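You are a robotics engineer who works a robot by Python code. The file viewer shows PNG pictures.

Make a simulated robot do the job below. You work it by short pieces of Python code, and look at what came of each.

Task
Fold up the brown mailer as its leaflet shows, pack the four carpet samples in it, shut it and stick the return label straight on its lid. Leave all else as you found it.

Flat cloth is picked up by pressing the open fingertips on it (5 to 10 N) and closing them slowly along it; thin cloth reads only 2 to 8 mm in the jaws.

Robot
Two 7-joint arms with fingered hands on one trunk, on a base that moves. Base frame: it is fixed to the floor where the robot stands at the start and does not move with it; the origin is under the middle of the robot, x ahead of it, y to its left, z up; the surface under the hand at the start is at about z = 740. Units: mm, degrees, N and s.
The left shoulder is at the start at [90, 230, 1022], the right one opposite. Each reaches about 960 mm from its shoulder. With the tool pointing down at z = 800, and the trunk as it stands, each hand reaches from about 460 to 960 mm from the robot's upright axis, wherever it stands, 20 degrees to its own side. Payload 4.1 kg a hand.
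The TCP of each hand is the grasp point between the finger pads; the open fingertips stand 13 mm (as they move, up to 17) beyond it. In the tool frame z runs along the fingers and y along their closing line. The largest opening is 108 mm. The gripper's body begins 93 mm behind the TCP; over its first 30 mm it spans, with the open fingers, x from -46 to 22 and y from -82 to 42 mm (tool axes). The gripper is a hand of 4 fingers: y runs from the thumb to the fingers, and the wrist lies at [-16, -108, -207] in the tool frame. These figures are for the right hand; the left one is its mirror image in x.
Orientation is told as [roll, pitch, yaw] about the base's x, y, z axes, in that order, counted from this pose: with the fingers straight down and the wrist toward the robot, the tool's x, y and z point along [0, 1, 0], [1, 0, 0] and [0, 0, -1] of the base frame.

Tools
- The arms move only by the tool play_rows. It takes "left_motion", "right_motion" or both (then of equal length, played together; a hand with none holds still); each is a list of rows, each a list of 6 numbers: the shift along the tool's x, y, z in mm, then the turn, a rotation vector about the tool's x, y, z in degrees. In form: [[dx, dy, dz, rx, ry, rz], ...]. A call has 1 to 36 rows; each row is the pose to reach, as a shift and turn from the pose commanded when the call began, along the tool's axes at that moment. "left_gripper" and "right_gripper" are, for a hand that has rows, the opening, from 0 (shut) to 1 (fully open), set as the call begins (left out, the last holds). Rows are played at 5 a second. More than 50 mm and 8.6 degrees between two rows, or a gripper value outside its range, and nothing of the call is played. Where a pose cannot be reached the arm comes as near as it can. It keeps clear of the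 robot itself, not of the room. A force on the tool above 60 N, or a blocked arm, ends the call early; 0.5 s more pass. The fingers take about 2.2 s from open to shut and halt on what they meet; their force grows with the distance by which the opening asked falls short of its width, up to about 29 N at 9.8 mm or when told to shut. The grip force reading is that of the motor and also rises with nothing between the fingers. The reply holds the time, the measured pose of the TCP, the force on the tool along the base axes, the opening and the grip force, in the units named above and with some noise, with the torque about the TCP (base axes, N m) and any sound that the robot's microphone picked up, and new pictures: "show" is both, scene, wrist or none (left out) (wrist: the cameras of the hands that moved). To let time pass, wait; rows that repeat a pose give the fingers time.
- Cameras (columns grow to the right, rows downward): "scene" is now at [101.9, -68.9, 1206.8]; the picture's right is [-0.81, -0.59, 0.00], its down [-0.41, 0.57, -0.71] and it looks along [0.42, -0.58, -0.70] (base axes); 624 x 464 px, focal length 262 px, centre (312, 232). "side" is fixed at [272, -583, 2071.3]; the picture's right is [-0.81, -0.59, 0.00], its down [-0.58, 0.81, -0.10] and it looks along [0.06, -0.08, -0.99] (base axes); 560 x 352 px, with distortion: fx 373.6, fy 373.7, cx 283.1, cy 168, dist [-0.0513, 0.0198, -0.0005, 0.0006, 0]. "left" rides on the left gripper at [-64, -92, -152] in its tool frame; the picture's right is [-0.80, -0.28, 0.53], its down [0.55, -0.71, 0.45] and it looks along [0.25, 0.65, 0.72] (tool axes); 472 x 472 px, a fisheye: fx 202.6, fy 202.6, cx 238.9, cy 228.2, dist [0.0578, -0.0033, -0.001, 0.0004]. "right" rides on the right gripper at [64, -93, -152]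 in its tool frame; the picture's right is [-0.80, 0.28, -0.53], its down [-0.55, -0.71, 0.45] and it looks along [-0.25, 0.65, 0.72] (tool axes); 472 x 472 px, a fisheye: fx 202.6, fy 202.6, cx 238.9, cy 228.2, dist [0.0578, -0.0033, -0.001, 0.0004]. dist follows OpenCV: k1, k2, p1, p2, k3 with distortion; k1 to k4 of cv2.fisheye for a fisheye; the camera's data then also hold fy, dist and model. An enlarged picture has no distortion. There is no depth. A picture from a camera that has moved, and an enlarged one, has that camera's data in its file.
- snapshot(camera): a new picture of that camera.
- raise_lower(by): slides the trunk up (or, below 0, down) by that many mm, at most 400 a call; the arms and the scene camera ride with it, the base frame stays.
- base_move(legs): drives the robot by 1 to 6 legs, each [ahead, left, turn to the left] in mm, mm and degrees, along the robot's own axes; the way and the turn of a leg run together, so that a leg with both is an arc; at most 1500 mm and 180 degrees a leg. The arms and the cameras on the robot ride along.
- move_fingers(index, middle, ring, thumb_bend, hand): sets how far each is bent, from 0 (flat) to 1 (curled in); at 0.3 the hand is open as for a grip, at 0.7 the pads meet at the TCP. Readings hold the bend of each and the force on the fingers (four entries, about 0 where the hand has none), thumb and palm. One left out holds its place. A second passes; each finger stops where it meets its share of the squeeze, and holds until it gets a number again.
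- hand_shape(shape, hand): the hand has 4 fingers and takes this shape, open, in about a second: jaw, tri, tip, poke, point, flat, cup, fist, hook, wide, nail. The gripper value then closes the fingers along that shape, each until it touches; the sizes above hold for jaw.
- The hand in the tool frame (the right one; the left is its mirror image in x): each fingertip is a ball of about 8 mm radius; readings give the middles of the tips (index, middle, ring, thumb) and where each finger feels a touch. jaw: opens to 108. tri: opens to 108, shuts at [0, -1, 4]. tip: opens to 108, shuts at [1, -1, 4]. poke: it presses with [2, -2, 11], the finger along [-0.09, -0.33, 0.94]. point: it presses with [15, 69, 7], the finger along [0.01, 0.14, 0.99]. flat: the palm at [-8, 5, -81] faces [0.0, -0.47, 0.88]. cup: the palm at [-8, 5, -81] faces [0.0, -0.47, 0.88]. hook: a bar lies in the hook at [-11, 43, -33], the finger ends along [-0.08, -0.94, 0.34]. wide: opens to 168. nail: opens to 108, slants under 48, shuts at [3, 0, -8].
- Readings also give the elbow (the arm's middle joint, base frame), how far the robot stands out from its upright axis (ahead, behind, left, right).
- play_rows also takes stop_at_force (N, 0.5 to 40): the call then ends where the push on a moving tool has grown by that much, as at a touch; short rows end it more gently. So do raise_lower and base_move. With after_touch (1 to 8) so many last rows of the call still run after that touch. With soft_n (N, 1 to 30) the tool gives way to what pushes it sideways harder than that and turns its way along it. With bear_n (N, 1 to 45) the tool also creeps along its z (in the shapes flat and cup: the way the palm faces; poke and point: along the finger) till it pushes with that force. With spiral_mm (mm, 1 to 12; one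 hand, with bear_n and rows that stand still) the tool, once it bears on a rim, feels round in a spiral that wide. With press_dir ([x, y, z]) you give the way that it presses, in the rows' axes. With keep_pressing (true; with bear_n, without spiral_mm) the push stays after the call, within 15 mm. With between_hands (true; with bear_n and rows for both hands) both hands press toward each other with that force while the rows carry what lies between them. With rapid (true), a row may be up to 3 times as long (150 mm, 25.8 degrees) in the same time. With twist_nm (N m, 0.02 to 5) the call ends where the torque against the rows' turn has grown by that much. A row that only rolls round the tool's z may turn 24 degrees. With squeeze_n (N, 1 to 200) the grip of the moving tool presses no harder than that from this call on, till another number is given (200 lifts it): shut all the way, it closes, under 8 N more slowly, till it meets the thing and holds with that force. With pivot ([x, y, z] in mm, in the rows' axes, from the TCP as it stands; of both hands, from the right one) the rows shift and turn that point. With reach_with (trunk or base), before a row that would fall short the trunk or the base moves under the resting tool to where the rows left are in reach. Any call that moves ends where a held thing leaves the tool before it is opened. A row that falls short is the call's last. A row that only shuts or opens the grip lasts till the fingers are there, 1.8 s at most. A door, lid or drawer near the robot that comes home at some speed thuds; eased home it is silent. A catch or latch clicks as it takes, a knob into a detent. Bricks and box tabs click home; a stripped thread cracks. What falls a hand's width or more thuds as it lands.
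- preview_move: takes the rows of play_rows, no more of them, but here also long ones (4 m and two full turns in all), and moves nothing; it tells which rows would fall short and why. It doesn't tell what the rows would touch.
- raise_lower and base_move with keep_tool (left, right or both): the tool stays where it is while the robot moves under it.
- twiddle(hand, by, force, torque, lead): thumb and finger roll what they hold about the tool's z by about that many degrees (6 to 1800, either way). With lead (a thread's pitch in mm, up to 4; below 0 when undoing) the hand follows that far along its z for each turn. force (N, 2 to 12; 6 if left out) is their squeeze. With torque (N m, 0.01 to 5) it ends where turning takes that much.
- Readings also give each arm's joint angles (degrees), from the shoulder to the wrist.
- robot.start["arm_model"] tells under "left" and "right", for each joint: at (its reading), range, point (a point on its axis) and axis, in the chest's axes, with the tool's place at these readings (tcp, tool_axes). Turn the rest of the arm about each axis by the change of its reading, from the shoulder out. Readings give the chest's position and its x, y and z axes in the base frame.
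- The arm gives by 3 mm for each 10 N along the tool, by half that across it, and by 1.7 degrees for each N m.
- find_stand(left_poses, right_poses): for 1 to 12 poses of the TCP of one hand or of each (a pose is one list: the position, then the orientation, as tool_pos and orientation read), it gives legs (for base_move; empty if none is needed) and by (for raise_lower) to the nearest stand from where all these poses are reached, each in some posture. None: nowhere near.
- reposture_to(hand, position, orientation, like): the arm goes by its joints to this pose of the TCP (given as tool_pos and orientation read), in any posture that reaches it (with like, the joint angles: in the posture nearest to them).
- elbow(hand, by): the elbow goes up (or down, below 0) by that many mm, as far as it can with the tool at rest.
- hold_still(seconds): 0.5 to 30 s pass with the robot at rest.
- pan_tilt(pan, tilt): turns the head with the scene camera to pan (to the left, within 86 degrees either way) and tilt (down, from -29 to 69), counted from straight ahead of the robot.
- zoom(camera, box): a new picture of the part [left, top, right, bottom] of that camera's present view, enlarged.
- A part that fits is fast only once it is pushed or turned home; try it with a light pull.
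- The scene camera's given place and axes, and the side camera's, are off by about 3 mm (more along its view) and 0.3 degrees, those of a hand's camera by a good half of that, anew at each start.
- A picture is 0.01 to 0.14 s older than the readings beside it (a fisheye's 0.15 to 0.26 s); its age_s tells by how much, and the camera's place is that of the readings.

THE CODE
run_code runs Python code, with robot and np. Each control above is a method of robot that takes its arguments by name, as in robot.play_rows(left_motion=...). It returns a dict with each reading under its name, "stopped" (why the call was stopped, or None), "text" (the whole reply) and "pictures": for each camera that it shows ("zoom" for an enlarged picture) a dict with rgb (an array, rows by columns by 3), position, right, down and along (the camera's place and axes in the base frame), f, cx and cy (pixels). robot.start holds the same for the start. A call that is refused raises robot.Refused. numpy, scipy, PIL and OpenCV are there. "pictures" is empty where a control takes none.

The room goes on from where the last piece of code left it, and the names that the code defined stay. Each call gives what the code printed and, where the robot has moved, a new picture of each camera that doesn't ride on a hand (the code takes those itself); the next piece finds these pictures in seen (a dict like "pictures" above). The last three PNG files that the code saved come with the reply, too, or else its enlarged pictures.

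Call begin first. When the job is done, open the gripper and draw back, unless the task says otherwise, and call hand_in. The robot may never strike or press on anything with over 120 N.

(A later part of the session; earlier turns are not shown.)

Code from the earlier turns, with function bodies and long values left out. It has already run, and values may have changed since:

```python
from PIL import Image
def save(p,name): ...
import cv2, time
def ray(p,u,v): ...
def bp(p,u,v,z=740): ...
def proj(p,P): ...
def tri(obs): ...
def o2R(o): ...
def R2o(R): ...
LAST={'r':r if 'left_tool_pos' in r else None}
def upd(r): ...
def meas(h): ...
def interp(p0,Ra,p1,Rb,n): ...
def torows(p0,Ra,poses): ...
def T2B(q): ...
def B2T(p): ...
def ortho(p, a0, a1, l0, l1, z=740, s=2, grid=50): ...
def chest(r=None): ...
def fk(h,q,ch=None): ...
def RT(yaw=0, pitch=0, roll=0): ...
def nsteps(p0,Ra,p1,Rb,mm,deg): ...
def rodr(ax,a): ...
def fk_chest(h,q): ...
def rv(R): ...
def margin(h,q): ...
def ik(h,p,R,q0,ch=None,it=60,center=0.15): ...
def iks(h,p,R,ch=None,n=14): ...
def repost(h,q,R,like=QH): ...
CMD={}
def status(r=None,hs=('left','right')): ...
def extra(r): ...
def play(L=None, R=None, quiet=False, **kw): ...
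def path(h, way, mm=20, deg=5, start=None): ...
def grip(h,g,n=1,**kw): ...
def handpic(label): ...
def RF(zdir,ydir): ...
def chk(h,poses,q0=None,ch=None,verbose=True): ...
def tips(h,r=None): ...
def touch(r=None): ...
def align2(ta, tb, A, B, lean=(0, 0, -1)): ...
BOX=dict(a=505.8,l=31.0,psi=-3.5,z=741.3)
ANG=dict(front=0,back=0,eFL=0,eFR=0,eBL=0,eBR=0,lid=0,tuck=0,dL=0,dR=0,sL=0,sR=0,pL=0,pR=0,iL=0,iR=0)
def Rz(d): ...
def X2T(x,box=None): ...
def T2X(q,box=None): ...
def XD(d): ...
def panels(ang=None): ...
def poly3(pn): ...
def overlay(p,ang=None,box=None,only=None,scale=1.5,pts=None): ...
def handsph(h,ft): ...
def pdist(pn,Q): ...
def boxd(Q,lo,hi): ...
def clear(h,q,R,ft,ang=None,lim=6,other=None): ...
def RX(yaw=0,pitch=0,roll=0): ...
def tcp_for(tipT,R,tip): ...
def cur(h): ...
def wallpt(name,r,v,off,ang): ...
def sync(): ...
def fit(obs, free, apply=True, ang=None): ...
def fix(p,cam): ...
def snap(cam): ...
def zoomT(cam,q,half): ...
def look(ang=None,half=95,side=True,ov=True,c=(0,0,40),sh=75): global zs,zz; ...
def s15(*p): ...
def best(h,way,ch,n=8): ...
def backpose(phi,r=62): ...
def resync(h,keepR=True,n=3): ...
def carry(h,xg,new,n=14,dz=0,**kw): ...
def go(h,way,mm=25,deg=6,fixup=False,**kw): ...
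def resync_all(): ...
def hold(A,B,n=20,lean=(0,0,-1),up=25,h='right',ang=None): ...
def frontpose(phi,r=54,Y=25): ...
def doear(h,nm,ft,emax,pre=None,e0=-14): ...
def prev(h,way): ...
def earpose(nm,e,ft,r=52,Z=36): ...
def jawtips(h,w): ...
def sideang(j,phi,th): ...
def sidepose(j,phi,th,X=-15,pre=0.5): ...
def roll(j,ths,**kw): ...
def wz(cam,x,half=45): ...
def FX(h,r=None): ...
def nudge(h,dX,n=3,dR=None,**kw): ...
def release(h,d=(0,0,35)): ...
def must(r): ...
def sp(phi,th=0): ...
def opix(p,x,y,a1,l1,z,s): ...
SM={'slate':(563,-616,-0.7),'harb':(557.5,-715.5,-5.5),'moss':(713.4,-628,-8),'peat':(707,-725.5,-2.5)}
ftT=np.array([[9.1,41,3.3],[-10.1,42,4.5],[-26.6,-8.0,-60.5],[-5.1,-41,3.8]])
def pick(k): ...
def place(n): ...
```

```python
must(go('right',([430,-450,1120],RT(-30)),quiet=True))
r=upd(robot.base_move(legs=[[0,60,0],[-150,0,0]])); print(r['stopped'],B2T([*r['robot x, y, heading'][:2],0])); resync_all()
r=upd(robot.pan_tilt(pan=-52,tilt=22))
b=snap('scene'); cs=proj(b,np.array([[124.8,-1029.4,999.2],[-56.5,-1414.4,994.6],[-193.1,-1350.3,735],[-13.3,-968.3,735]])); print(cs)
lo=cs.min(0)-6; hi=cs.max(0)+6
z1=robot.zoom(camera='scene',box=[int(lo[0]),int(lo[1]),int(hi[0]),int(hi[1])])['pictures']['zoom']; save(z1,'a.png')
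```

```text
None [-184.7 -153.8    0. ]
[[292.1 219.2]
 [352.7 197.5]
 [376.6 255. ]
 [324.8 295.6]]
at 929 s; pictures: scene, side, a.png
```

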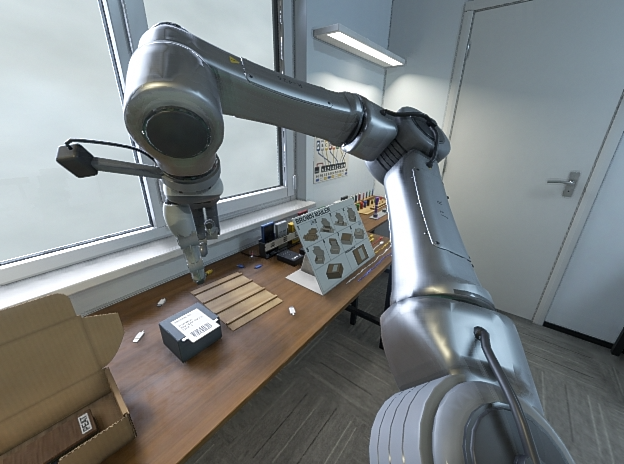

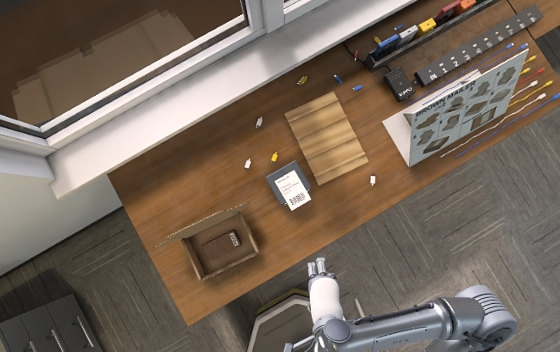

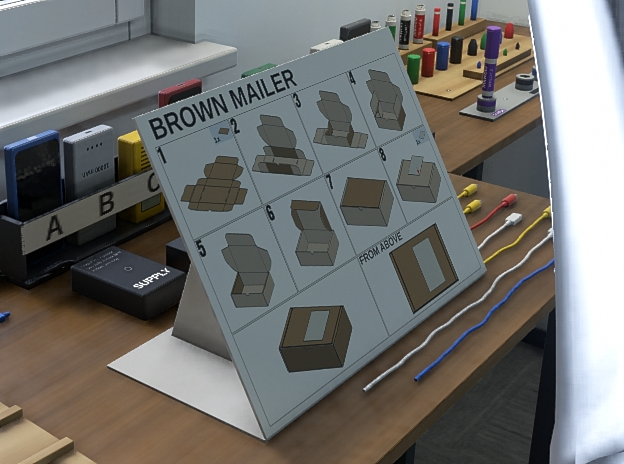

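```python
src=np.float32([[134,118],[387,25],[487,271],[267,438]])
W_,H_=1700,1220
M=cv2.getPerspectiveTransform(src,np.float32([[0,0],[W_,0],[W_,H_],[0,H_]]))
im=cv2.warpPerspective(z1['rgb'],M,(W_,H_),flags=cv2.INTER_CUBIC)
Image.fromarray(im[460:,:]).save('a.png')
r=upd(robot.pan_tilt(pan=0,tilt=40))
```

```text
at 931 s; pictures: scene, side, a.png
```

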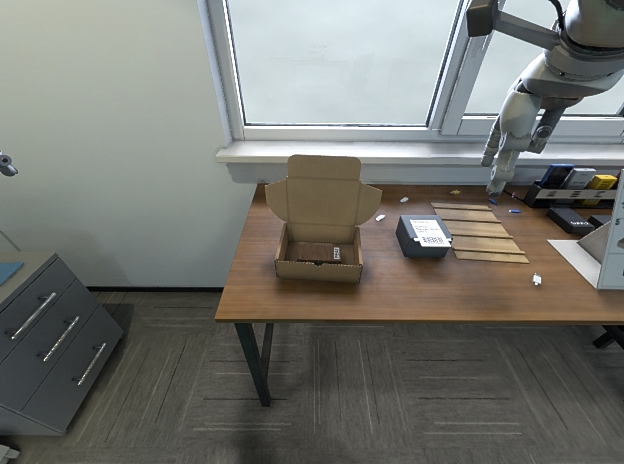

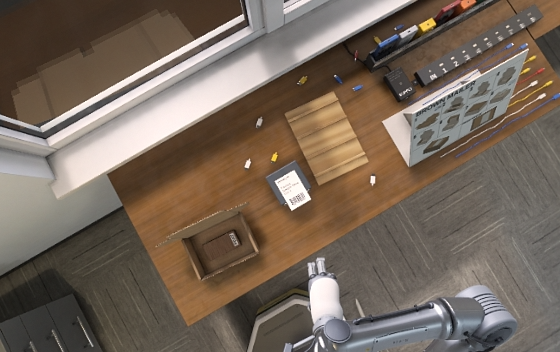

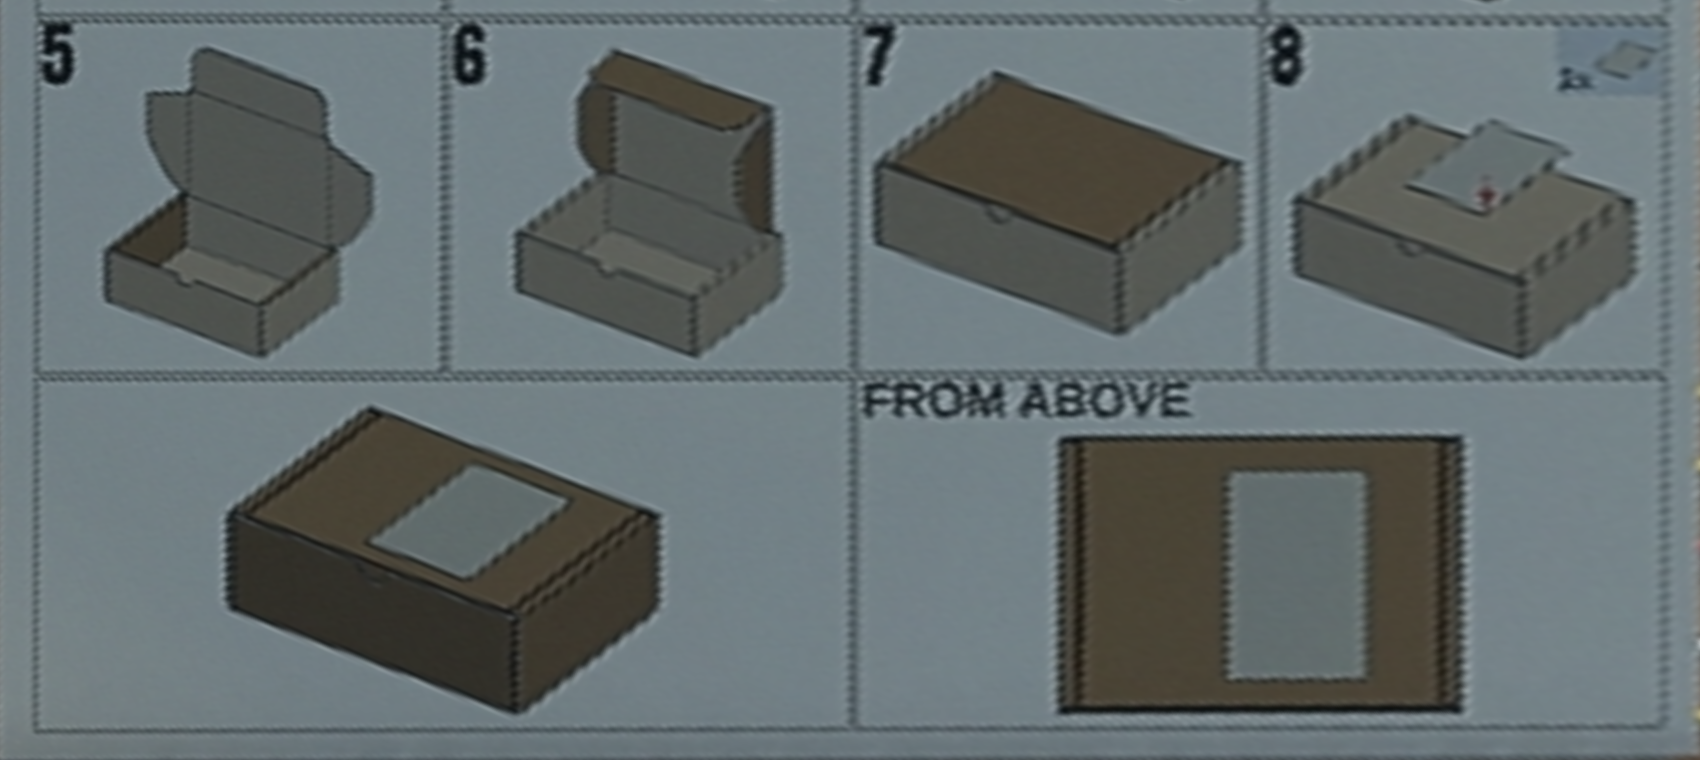

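```python
upd(robot.hand_shape(shape='jaw',hand='right')); grip('right',0.4,2,quiet=True,squeeze_n=200)
upd(robot.hand_shape(shape='point',hand='left')); ftL=np.array(LAST['r']['left_fingertips'])
r=repost('right',[430,-420,1120],RT(20),like=[70,70,-70,110,50,-70,60])
r=repost('left',[430,180,1100],RT(-55,-15),like=[60,70,-50,115,85,-60,10])
look(half=130,sh=80,c=(20,0,110))
```

```text
ik [ 90.  82. -58. 115.  93. -76.  39.] 0.0
right None [ 431.  -420.3 1120.2] [89.2, 82.3, -55.1, 116.2, 92.5, -77.1, 39.7] chest 1064.1
ik [ 59.  78. -21. 103. 112. -72. -13.] 0.0
left None [ 430.8  179.7 1100.6] [63.8, 83.8, -29.6, 103.9, 117.9, -66.9, -15.7] chest 1063.9
at 942 s; pictures: scene, side, a.png, b.png
```

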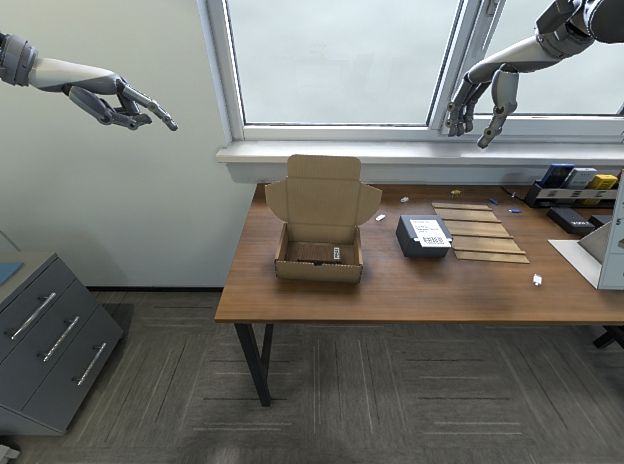

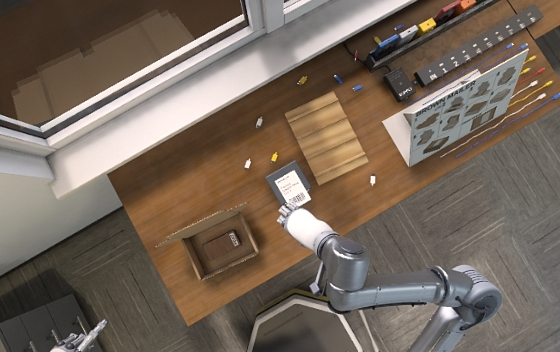

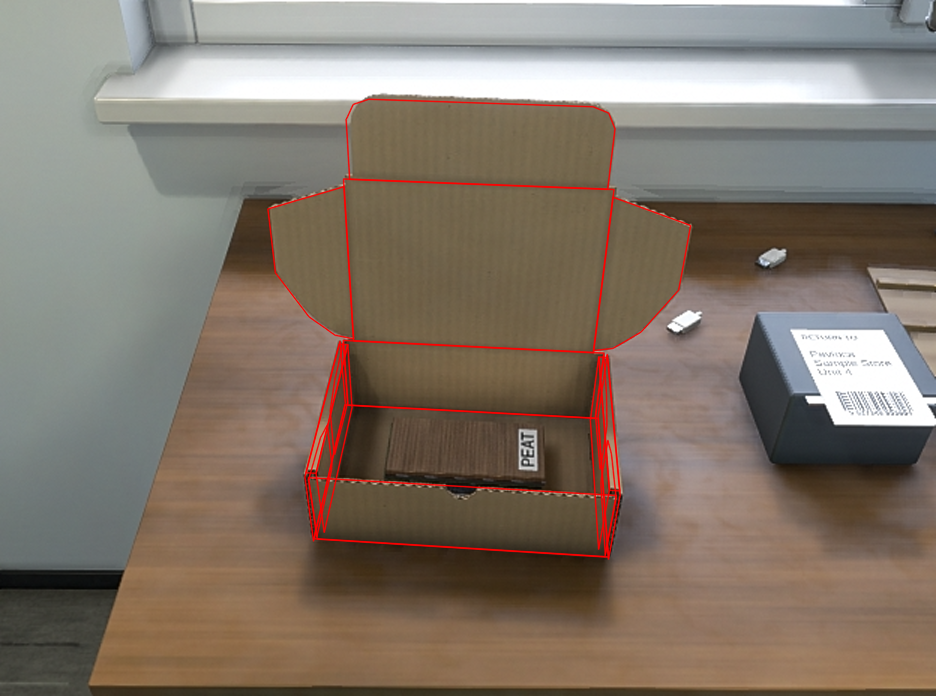

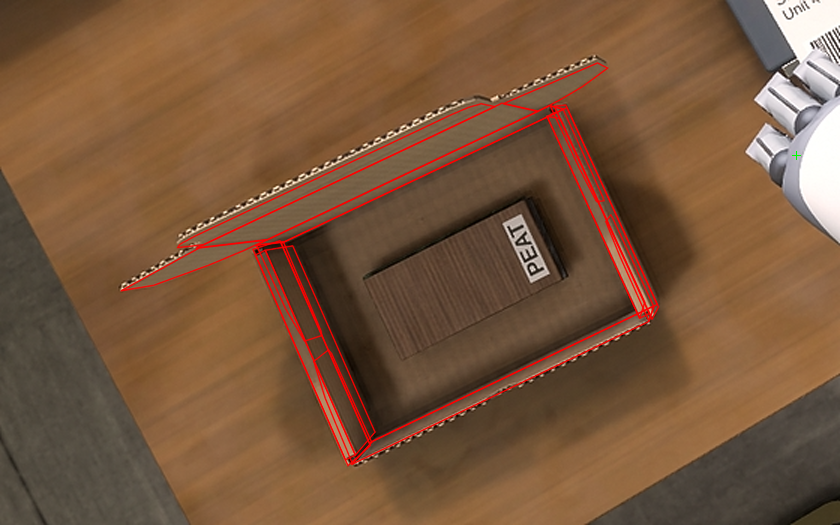

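```python
import inspect
_pan=panels
def panels(ang=None):
    P=_pan(ang)
    for k in('dL','dR'): P[k]=P[k][:4]+(np.array([[0,1],[11,3],[26,12],[41,30],[51,47],[59,64],[59,117],[0,137.]]),)
    P['tuck']=P['tuck'][:4]+(np.array([[0,-92.5],[45,-92.5],[57,-87],[61,-76],[61,76],[57,87],[45,92.5],[0,92.5]]),)
    return P
ANG.update(back=86.3,lid=0,front=87,dL=2,dR=0,tuck=0)
def toppinch(h,Y,r=24):
    R=RX(0,0); return tcp_for(wallpt('tuck',r,Y,0,{}),R,[0,-1,3.5]),R
def dustpose(j,e,ft,out=44,s_=92):
    s=1 if j=='L' else -1
    R=RX(-s*np.interp(e,[0,40,100],[95,88,76]),np.interp(e,[0,100],[-25,-28]))
    return tcp_for(wallpt('d'+j,out,s_,-9.3,{'d'+j:e}),R,ft[0]),R
qp,Rp=toppinch('right',-25); print(qp,clear('right',qp,Rp,jawtips('right',40)))
for e in(-20,0,30,60,100):
    q,R=dustpose('L',e,ftL); print(e,q,clear('left',q,R,ftL,{'dL':max(e,0)},other=('right',qp,Rp,jawtips('right',2))))
q,R=dustpose('L',-20,ftL)
ok=prev('left',[(q+XD([0,50,30]),R)]+[dustpose('L',e,ftL) for e in(-20,30,60,100)]) & prev('right',[(qp+[0,0,70],Rp),(qp,Rp)])
if ok:
    must(go('right',[(qp+[0,0,70],Rp)],fixup=True,quiet=True)); must(go('right',[(qp,Rp)],mm=10))
    must(grip('right',0.0,5,squeeze_n=22)); print(touch())
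    for i in range(3):
        r=nudge('right',[0,0,-1.2],n=4)
        if FX('right')[2]>3: break
    look(half=130,sh=80,c=(20,0,110))
```

```text
[ 567.5 -193.5  979.3] 
-20 [621.2  29.4 864.5] 
0 [607.1  36.1 865.5] dL/index2:0 dL/index1:5
30 [577.9  37.9 865.9] dL/index2:0
60 [551.   27.5 866.1] dL/index2:0
100 [528.5   0.1 865.5] dL/index2:0
left hand would fall short: row 1, 2 (row 1: the arm is stretched; short by 59.0 mm and 8.0 degrees; another posture of the arm reaches the last pose; with reach_with the robot looks for a place from which the rows are in reach)
every row is in reach
at 942 s; pictures: scene, side
```

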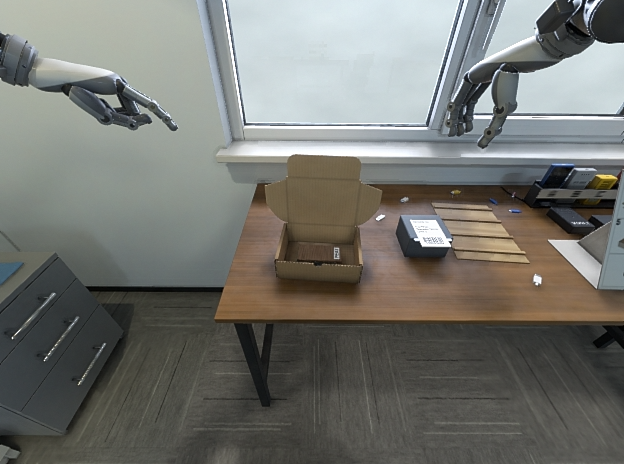

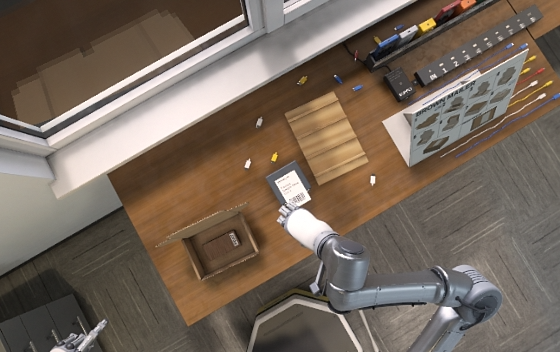

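```python
must(go('right',([380,-420,1130],None),quiet=True))
r=upd(robot.base_move(legs=[[105,0,0]])); print(r['stopped'],B2T([*r['robot x, y, heading'][:2],0])); resync_all()
q,R=dustpose('L',-20,ftL)
ok=prev('left',[(q+XD([0,50,30]),R)]+[dustpose('L',e,ftL) for e in(-20,30,60,100)]) & prev('right',[(qp+[0,0,70],Rp),(qp,Rp)])
if ok:
    must(go('right',[(qp+[0,0,80],Rp)],fixup=True,quiet=True)); must(go('right',[(qp,Rp)],mm=10))
    must(grip('right',0.0,5,squeeze_n=22)); print(touch())
    for i in range(3):
        r=nudge('right',[0,0,-1.2],n=4)
        if FX('right')[2]>3: break
    must(go('left',[(q+XD([0,50,30]),R)],fixup=True,quiet=True)); must(go('left',[(q,R)],mm=10))
    look(half=150,sh=80,c=(20,30,110))
```

```text
None [ -80.3 -148.2    0. ]
every row is in reach
every row is in reach
R [ 570.5 -196.3  977.2] F [-0.5 -0.1 -0.1] w 42.9 ff [0.0, 0.0, 0.0, 0.0, 0.0, 0.1] q [91, 48, -72, 117, 62, -90, 92]
R [ 570.7 -196.3  977.5] F [-0.3  0.8 -0.6] w 0.0 ff [10.9, 5.0, 3.7, 0.0, 19.7, 0.0] q [91, 48, -72, 117, 63, -90, 92]
{'right': [[8.7, -1.4, 3.1], [-10.1, -2.4, 2.7], [-26.9, -2.3, -0.2], [1.2, -3.8, 2.9]]}
  !! off target right [ 3.  -4.6 -2.1]
[0, 0, -1.2] w 0.0 F [-0.2  0.1 -0.3] ff [11.1, 5.2, 3.4, 0.1, 19.4, 0.1] mid [ 97.4 -39.3 230.9] th [ 83.3 -28.3 231.8]
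[0, 0, -1.2] w 0.0 F [ 0.3 -1.4  1.6] ff [11.1, 5.3, 3.7, 0.0, 20.0, 0.0] mid [ 98.  -37.  231.1] th [ 83.9 -26.1 232. ]
[0, 0, -1.2] w 0.0 F [ 0.1 -1.5  3. ] ff [11.2, 5.3, 4.4, 0.0, 20.7, 0.1] mid [ 97.9 -36.6 231.1] th [ 83.9 -25.6 232. ]
L [620.1  29.  864.7] F [-1.2 -0.3  0.4] w 103.8 ff [0.1, 0.0, 0.0, 0.0, 0.0, 0.0] q [61, 43, -33, 66, 121, -86, -69]
at 970 s; pictures: scene, side, a.png, b.png
```

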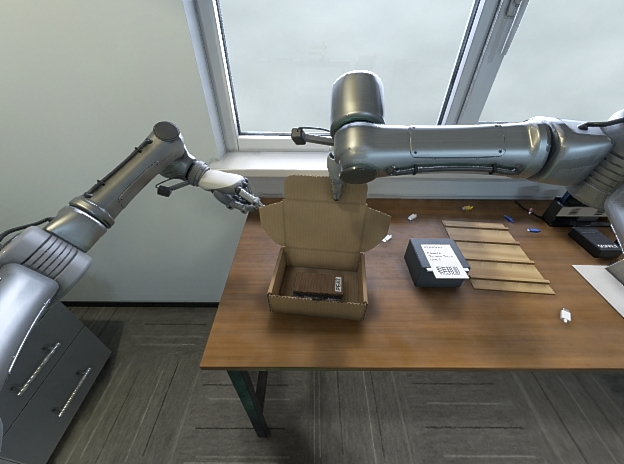

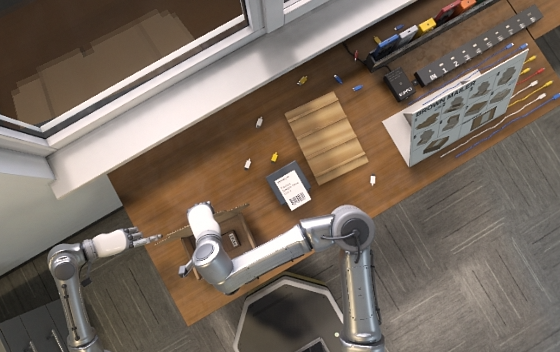

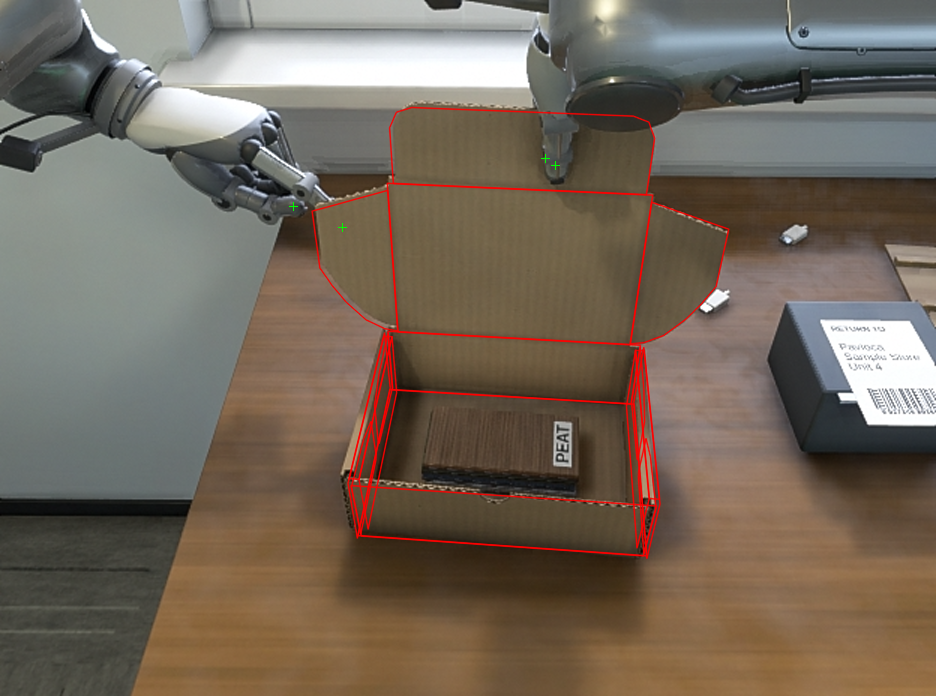

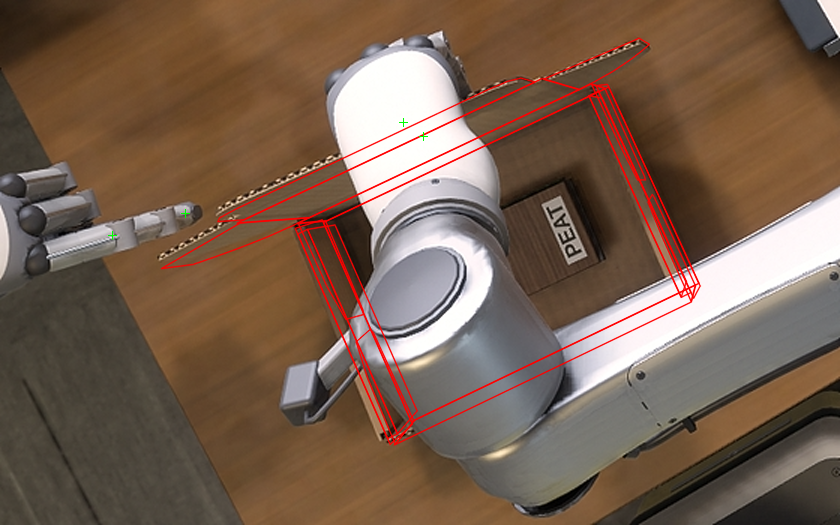

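```python
BOX['psi']-=1.2; BOX['l']+=1.5; BOX['a']+=1
for seg in([0,15,30,45],[60,75,90,100]):
    must(go('left',[dustpose('L',e,ftL) for e in seg],mm=5,deg=3)); print(touch(),FX('right'))
za=zoomT('side',X2T([20,30,110]),70); Image.fromarray(overlay(za,{'dL':100})).save('c.png')
q,R=dustpose('L',60,ftL)
must(go('left',[dustpose('L',80,ftL),(q,R),(q+XD([0,50,10]),R)],mm=8))
look({'dL':66},half=150,sh=70,c=(20,30,110))
```

```text
L [567.8  33.4 864.7] F [ 2.1  0.5 -0.4] w 0.1 ff [1.7, 0.0, 0.1, 0.0, 0.1, 0.0] q [52, 52, -32, 88, 123, -72, -58]
{'left': [[-20.5, 71.7, -1.2], None, None, None], 'right': [[7.4, -3.6, 2.9], [-9.4, -1.3, 3.4], [-27.9, 1.2, -0.2], [0.7, -5.6, 3.0]]} [-1.2  0.5  2.4]
L [532.2   0.  863.6] F [ 1.8  2.2 -1.2] w 103.5 ff [3.6, 0.0, 0.0, 0.0, 0.0, 0.0] q [45, 59, -34, 108, 115, -52, -42]
{'left': [[-21.9, 67.4, -17.5], None, None, None], 'right': [[5.3, -6.0, 2.3], [-10.3, -0.9, 2.2], [-29.2, 5.5, 0.6], [2.9, -6.7, 4.0]]} [-2.  -2.2 -0.1]
L [557.5  73.9 874.5] F [-1.6 -0.2 -0.4] w 0.0 ff [0.0, 0.0, 0.0, 0.0, 0.0, 0.1] q [49, 58, -30, 90, 126, -72, -59]
at 978 s; pictures: scene, side, c.png, a.png, b.png
```

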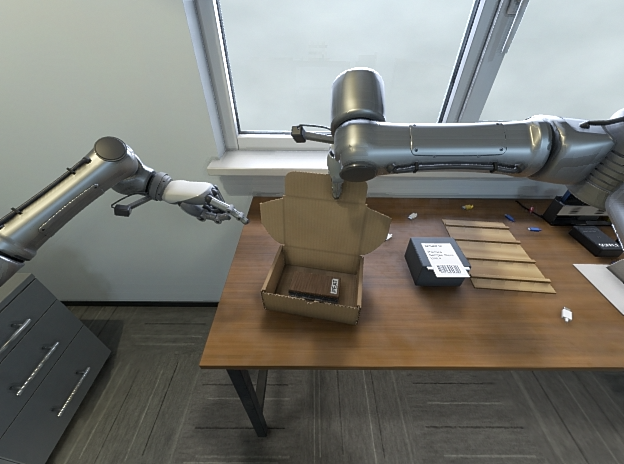

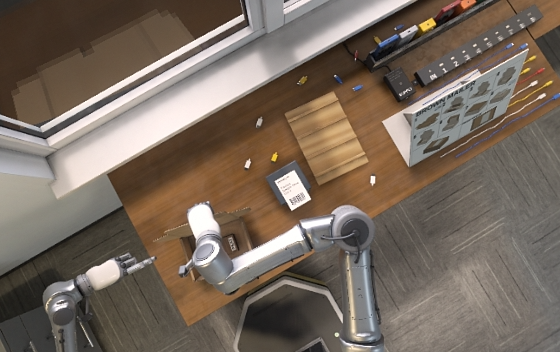

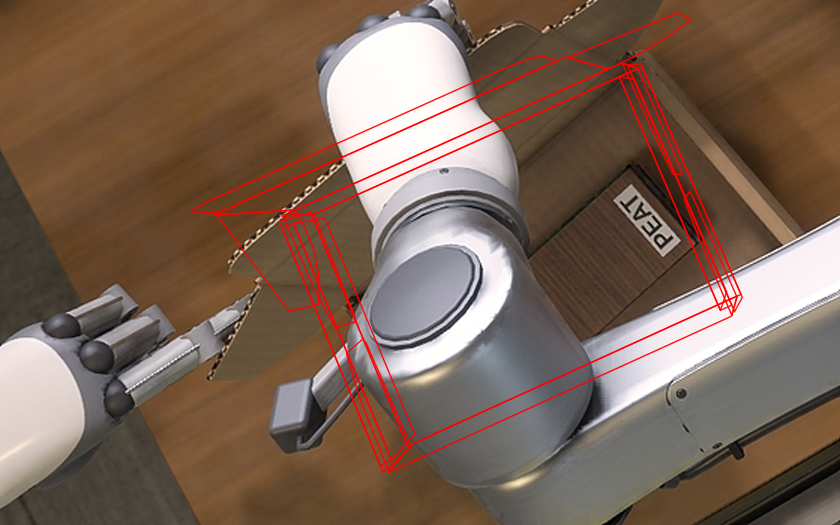

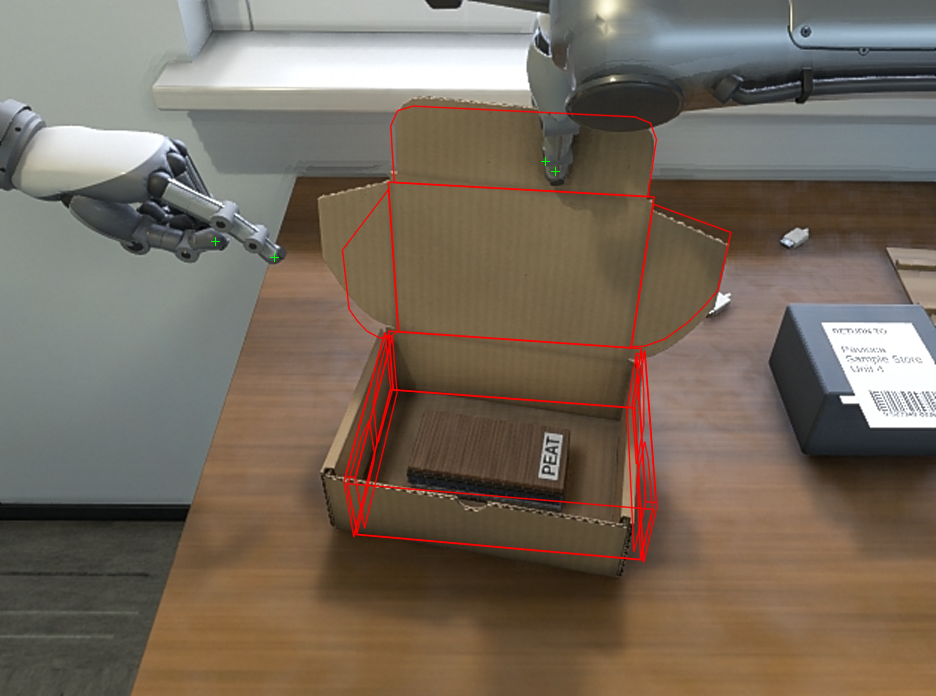

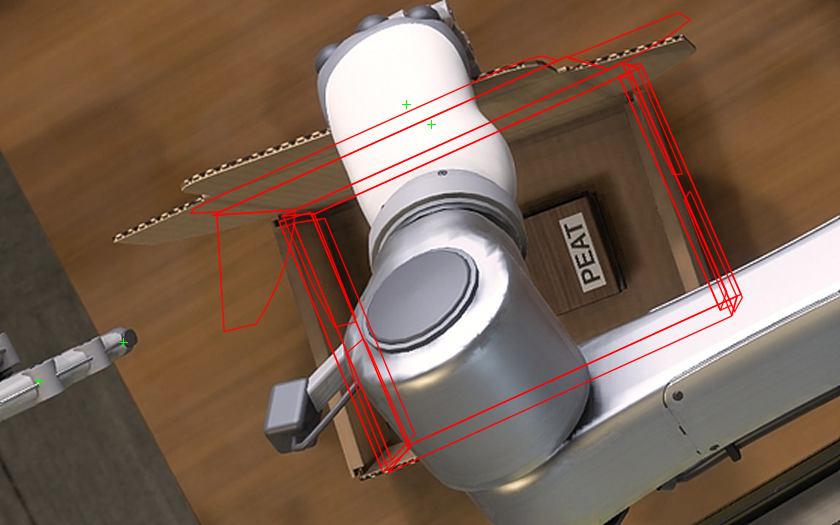

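```python
must(grip('right',0.4,4,squeeze_n=200)); release('right',(0,0,75))
must(go('right',([400,-420,1050],RT(20)),quiet=True))
BOX.update(a=474,l=-150,psi=-9.5); ANG['dL']=8
look(half=140,sh=70,c=(20,0,100))
```

```text
R [ 570.  -195.6  973.9] F [ 0.9  0.1 -0.6] w 43.9 ff [0.1, 0.0, 0.1, 0.0, 0.1, 0.0] q [91, 48, -73, 117, 62, -89, 93]
at 987 s; pictures: scene, side, a.png, b.png
```

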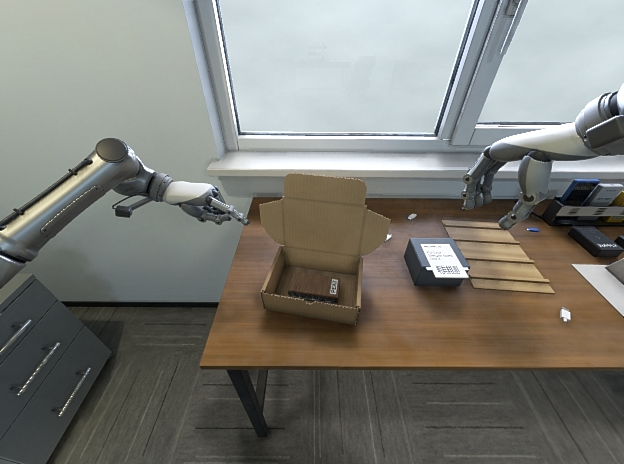

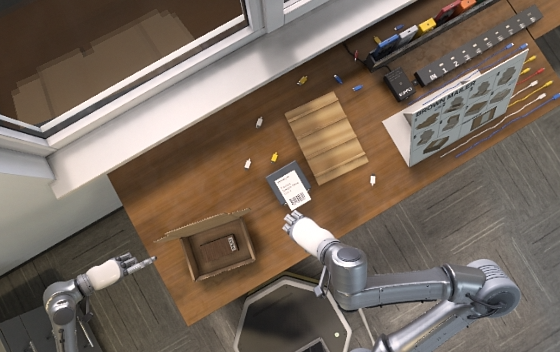

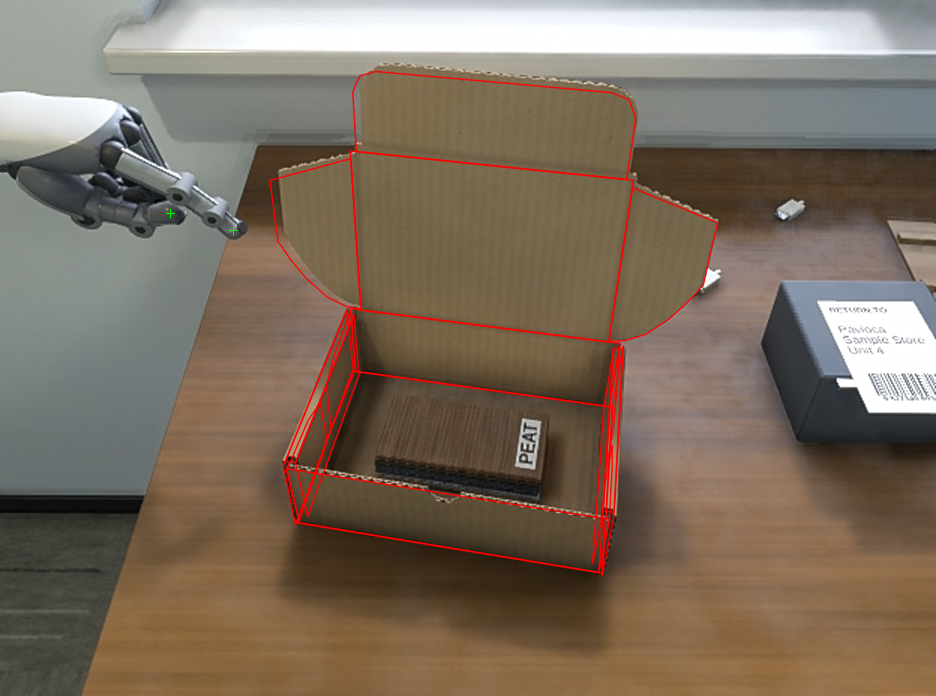

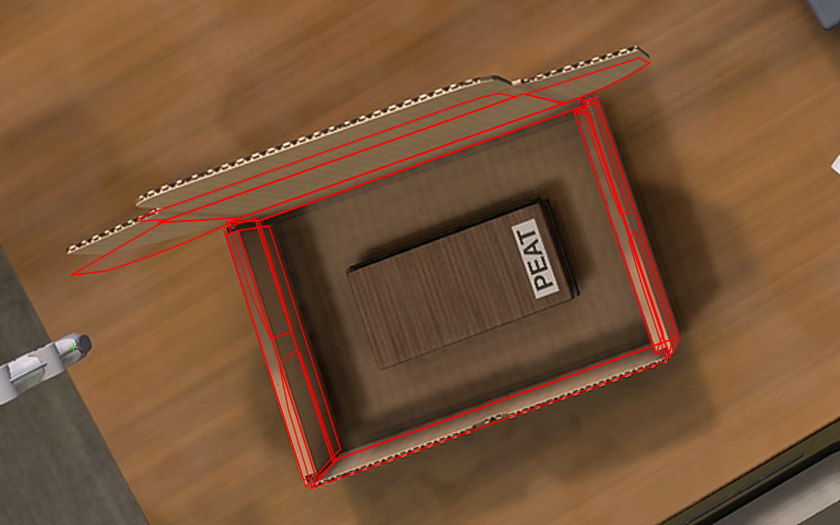

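```python
ANG.update(dL=1,back=86,lid=-2)
def fronthold(h,Y,n=12):
    grip(h,0.3,2,quiet=True)
    Rg=RX(0,-3); qg=tcp_for(wallpt('front',40,Y,0,{}),Rg,[0,-1.5,3.5])
    print(clear(h,qg,Rg,jawtips(h,32))); assert prev(h,[(qg+[0,0,70],Rg),(qg,Rg)])
    must(go(h,[(qg+[0,0,70],Rg)],fixup=True,quiet=True)); must(go(h,[(qg,Rg)],mm=10,quiet=True))
    must(grip(h,0.0,5,squeeze_n=200,quiet=True))
    r=play(**{h[0].upper():[CMD[h]]*10},bear_n=n,keep_pressing=True); print(T2X(tips(h)))
def dustpose(j,e,ft,out=42,s_=58,lean=0):
    s=1 if j=='L' else -1
    R=RX(-s*np.interp(e,[0,40,100],[100,90,78]),np.interp(e,[0,100],[-28,-30]))
    return tcp_for(wallpt('d'+j,out,s_,-9.3,{'d'+j:e,'lid':ANG['lid']+lean}),R,ft[0]),R
def lean(e): return float(np.interp(e,[0,20,50,90],[0,9,7,2]))
fronthold('right',20)
for e in(-20,0,20,40,60,100):
    q,R=dustpose('L',e,ftL,lean=lean(e)); print(e,q,clear('left',q,R,ftL,{'dL':max(e,0),'lid':ANG['lid']+lean(e)},other=cur('right')))
q,R=dustpose('L',-20,ftL)
assert prev('left',[(q+XD([0,50,20]),R)]+[dustpose('L',e,ftL) for e in(-20,30,60,100)])
q1=B2T(CMD['left'][0]); must(go('left',[(q1+XD([20,30,0]),None),(q+XD([0,45,20]),R)],fixup=True,quiet=True)); must(go('left',[(q,R)],mm=10))
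must(go('left',[dustpose('L',e,ftL,lean=lean(e)) for e in(0,10,20,30,45)],mm=5,deg=3)); print(touch(),FX('right'))
look({'dL':45,'lid':5},half=140,sh=70,c=(20,30,100))
```

```text
right hand would fall short: row 1, 2 (row 1: joint 4 at its end (1 is at the shoulder); short by 343.0 mm and 28.0 degrees; another posture of the arm reaches the last pose; with reach_with the robot looks for a place from which the rows are in reach)
Traceback (most recent call last):
  File "code92", line 15, in <module>
    fronthold('right',20)
    ~~~~~~~~~^^^^^^^^^^^^
  File "code92", line 6, in fronthold
    print(clear(h,qg,Rg,jawtips(h,32))); assert prev(h,[(qg+[0,0,70],Rg),(qg,Rg)])
                                                ~~~~^^^^^^^^^^^^^^^^^^^^^^^^^^^^^^
AssertionError
at 989 s; pictures: scene, side
```

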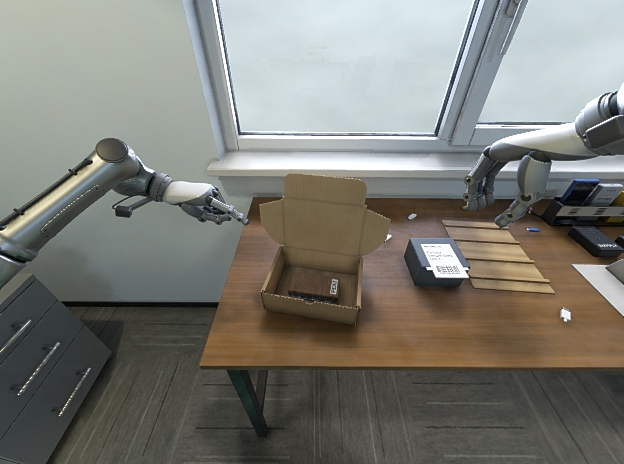

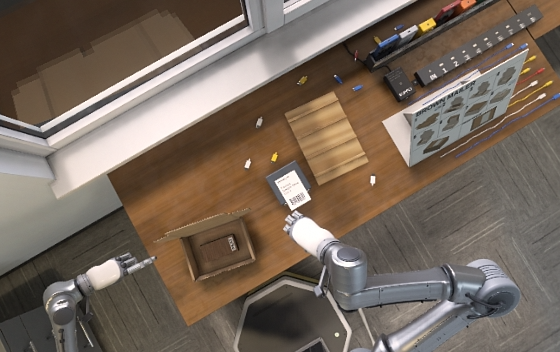

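```python
status()
Rg=RX(0,-3); qg=tcp_for(wallpt('front',40,20,0,{}),Rg,[0,-1.5,3.5]); print(qg)
print([(round(m),q.round(),B2T(p[3]).round()) for m,q,p in iks('right',T2B(qg),Rg)][:3])
for via in ([(([440,-330,930]),RT(25)),([400,-200,880],RT(15))],[([470,-380,950],RT(30)),([420,-220,880],RT(20))]):
    prev('right',via+[(qg+[0,0,70],Rg),(qg,Rg)]); chk('right',path('right',via+[(qg+[0,0,70],Rg),(qg,Rg)]))
```

```text
L [559.   74.5 875.1] F [ 0.2 -0.6 -0.6] w 0.0 ff [0.0, 0.0, 0.0, 0.0, 0.0, 0.0] q [49, 58, -30, 90, 126, -72, -59]
R [ 401.9 -420.7 1048.7] F [-0.6 -0.7 -0.2] w 32.6 ff [0.1, 0.0, 0.0, 0.0, 0.1, 0.0] q [80, 100, -52, 144, 93, -67, 51]
[ 403.5 -117.9  784.8]
[(29, array([ 108.,   23., -104.,  115., -119.,   79.,  -48.]), array([ 382., -346., 1203.])), (5, array([  75.,   28.,  -89.,  133.,   38., -110.,  128.]), array([ 386., -440., 1001.])), (3, array([  17.,  -18.,  -42.,  116.,  -38., -112.,   37.]), array([ 111., -240.,  728.]))]
right hand would fall short: row 2, 3 (row 2: joint 4, 6 at its end (1 is at the shoulder); short by 97.0 mm and 6.0 degrees; another posture of the arm reaches the last pose; with reach_with the robot looks for a place from which the rows are in reach)
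right min margin 0 max err 42.2 end q [  83.   29.  -96.  133.   42. -103.  134.] elbow [ 395. -431. 1051.] wrist [ 284. -114.  986.]
every row is in reach
right min margin 0 max err 15.2 end q [  83.   29.  -96.  133.   42. -104.  134.] elbow [ 395. -431. 1051.] wrist [ 284. -114.  986.]
at 989 s; pictures: scene, side
```

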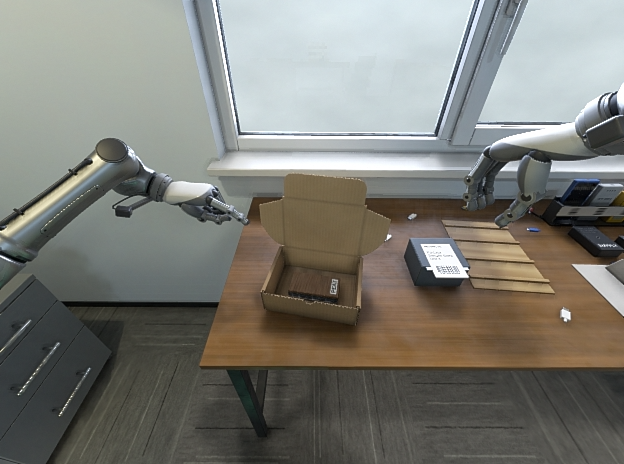

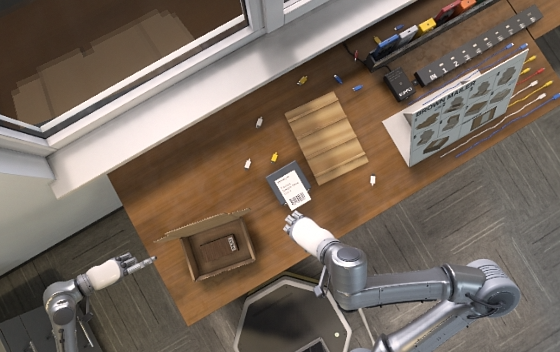

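```python
def sidehold(h,X=-22,n=25):
    s=1 if h=='left' else -1
    grip(h,0.33,2,quiet=True)
    Rg=RX(-90*s,-6); qg=tcp_for(X2T([X,s*104.5,36]),Rg,[0,-1,3.5])
    print(clear(h,qg,Rg,jawtips(h,35),lim=10),'|',clear(h,qg+[0,0,60],Rg,jawtips(h,35),lim=10)); assert prev(h,[(qg+XD([-25,s*40,90]),Rg),(qg+[0,0,60],Rg),(qg,Rg)])
    must(go(h,[(qg+XD([-25,s*40,90]),Rg),(qg+[0,0,60],Rg)],fixup=True,quiet=True)); must(go(h,[(qg,Rg)],mm=10,quiet=True))
    must(grip(h,0.0,5,squeeze_n=200,quiet=True))
    r=play(**{h[0].upper():[CMD[h]]*10},bear_n=n,keep_pressing=True); print(T2X(tips(h)))
def dustpose(j,e,ft,out=42,s_=58,lean=0):
    s=1 if j=='L' else -1
    R=RX(-s*np.interp(e,[0,40,100],[100,90,78]),np.interp(e,[0,100],[-28,-30]))
    return tcp_for(wallpt('d'+j,out,s_,-9.3,{'d'+j:e,'lid':ANG['lid']+lean}),R,ft[0]),R
def lean(e): return float(np.interp(e,[0,20,50,90],[0,9,7,2]))
must(go('right',([470,-400,1000],RT(50)),quiet=True))
sidehold('right',n=20)
for e in(-20,0,20,40,60,100):
    q,R=dustpose('L',e,ftL,lean=lean(e)); print(e,q,clear('left',q,R,ftL,{'dL':max(e,0),'lid':ANG['lid']+lean(e)},other=cur('right')))
q,R=dustpose('L',-20,ftL)
assert prev('left',[(q+XD([0,50,20]),R)]+[dustpose('L',e,ftL) for e in(-20,30,60,100)])
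q1=B2T(CMD['left'][0]); must(go('left',[(q1+XD([20,30,0]),None),(q+XD([0,45,20]),R)],fixup=True,quiet=True)); must(go('left',[(q,R)],mm=10))
must(go('left',[dustpose('L',e,ftL,lean=lean(e)) for e in(0,10,20,30,45)],mm=5,deg=3)); print(touch(),FX('right'))
look({'dL':45,'lid':5},half=140,sh=70,c=(20,30,100))
```

```text
| 
every row is in reach
R [ 435.7 -248.3  778. ] F [-5.4 -4.3 19. ] w 3.5 ff [15.8, 8.1, 4.2, 0.0, 33.5, 0.0] q [58, 65, -69, 129, 80, -40, -6]
[[ -30.1  -96.8   32.7]
 [ -11.4  -96.6   34.1]
 [   7.4  -97.5   37.4]
 [ -22.  -116.2   33.2]]
-20 [639.5  19.8 826. ] 
0 [626.9  27.7 827.5] dL/index2:0 dL/index1:4
20 [598.2  35.1 827.9] dL/index2:0
40 [579.5  35.1 827.3] dL/index2:1
60 [563.8  29.2 827.5] dL/index2:0
100 [543.2   5.5 829.4] dL/index2:1
left hand would fall short: row 1, 2 (row 1: the arm is stretched; short by 8.0 mm and 2.0 degrees; another posture of the arm reaches the last pose; with reach_with the robot looks for a place from which the rows are in reach)
Traceback (most recent call last):
  File "code94", line 20, in <module>
    assert prev('left',[(q+XD([0,50,20]),R)]+[dustpose('L',e,ftL) for e in(-20,30,60,100)])
           ~~~~^^^^^^^^^^^^^^^^^^^^^^^^^^^^^^^^^^^^^^^^^^^^^^^^^^^^^^^^^^^^^^^^^^^^^^^^^^^^
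AssertionError
at 1003 s; pictures: scene, side
```

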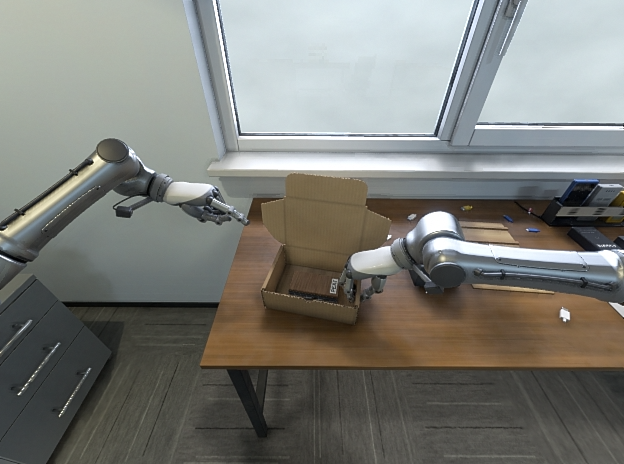

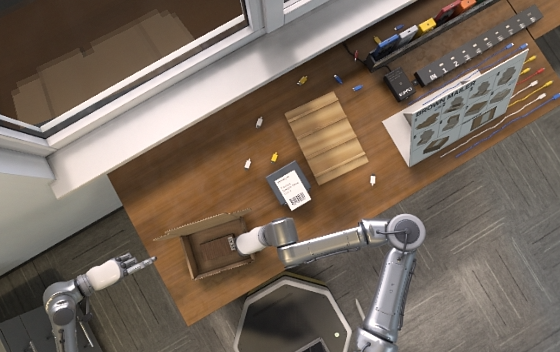

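```python
def dustpose(j,e,ft,out=42,s_=58,lean=0):
    s=1 if j=='L' else -1
    R=RX(-s*np.interp(e,[0,40,100],[88,84,76]),np.interp(e,[0,100],[-22,-28]))
    return tcp_for(wallpt('d'+j,out,s_,-9.3,{'d'+j:e,'lid':ANG['lid']+lean}),R,ft[0]),R
q,R=dustpose('L',-16,ftL)
print(prev('left',[(q+XD([0,40,20]),R)]+[dustpose('L',e,ftL) for e in(-16,30,60,100)]))
for e in(-16,0,20,40,60,100):
    q,R=dustpose('L',e,ftL,lean=lean(e)); print(e,q,clear('left',q,R,ftL,{'dL':max(e,0),'lid':ANG['lid']+lean(e)},other=cur('right')))
look(half=140,sh=70,c=(20,30,100))
```

```text
every row is in reach
True
-16 [625.2  31.9 833.3] 
0 [614.9  37.8 834.5] dL/index2:-2 dL/index1:-1
20 [589.   42.6 834. ] dL/index2:0
40 [573.1  40.4 832.3] dL/index2:1
60 [558.7  33.2 831.7] dL/index2:0
100 [540.8   7.3 831.6] dL/index2:0
at 1003 s; pictures: scene, side, a.png, b.png
```

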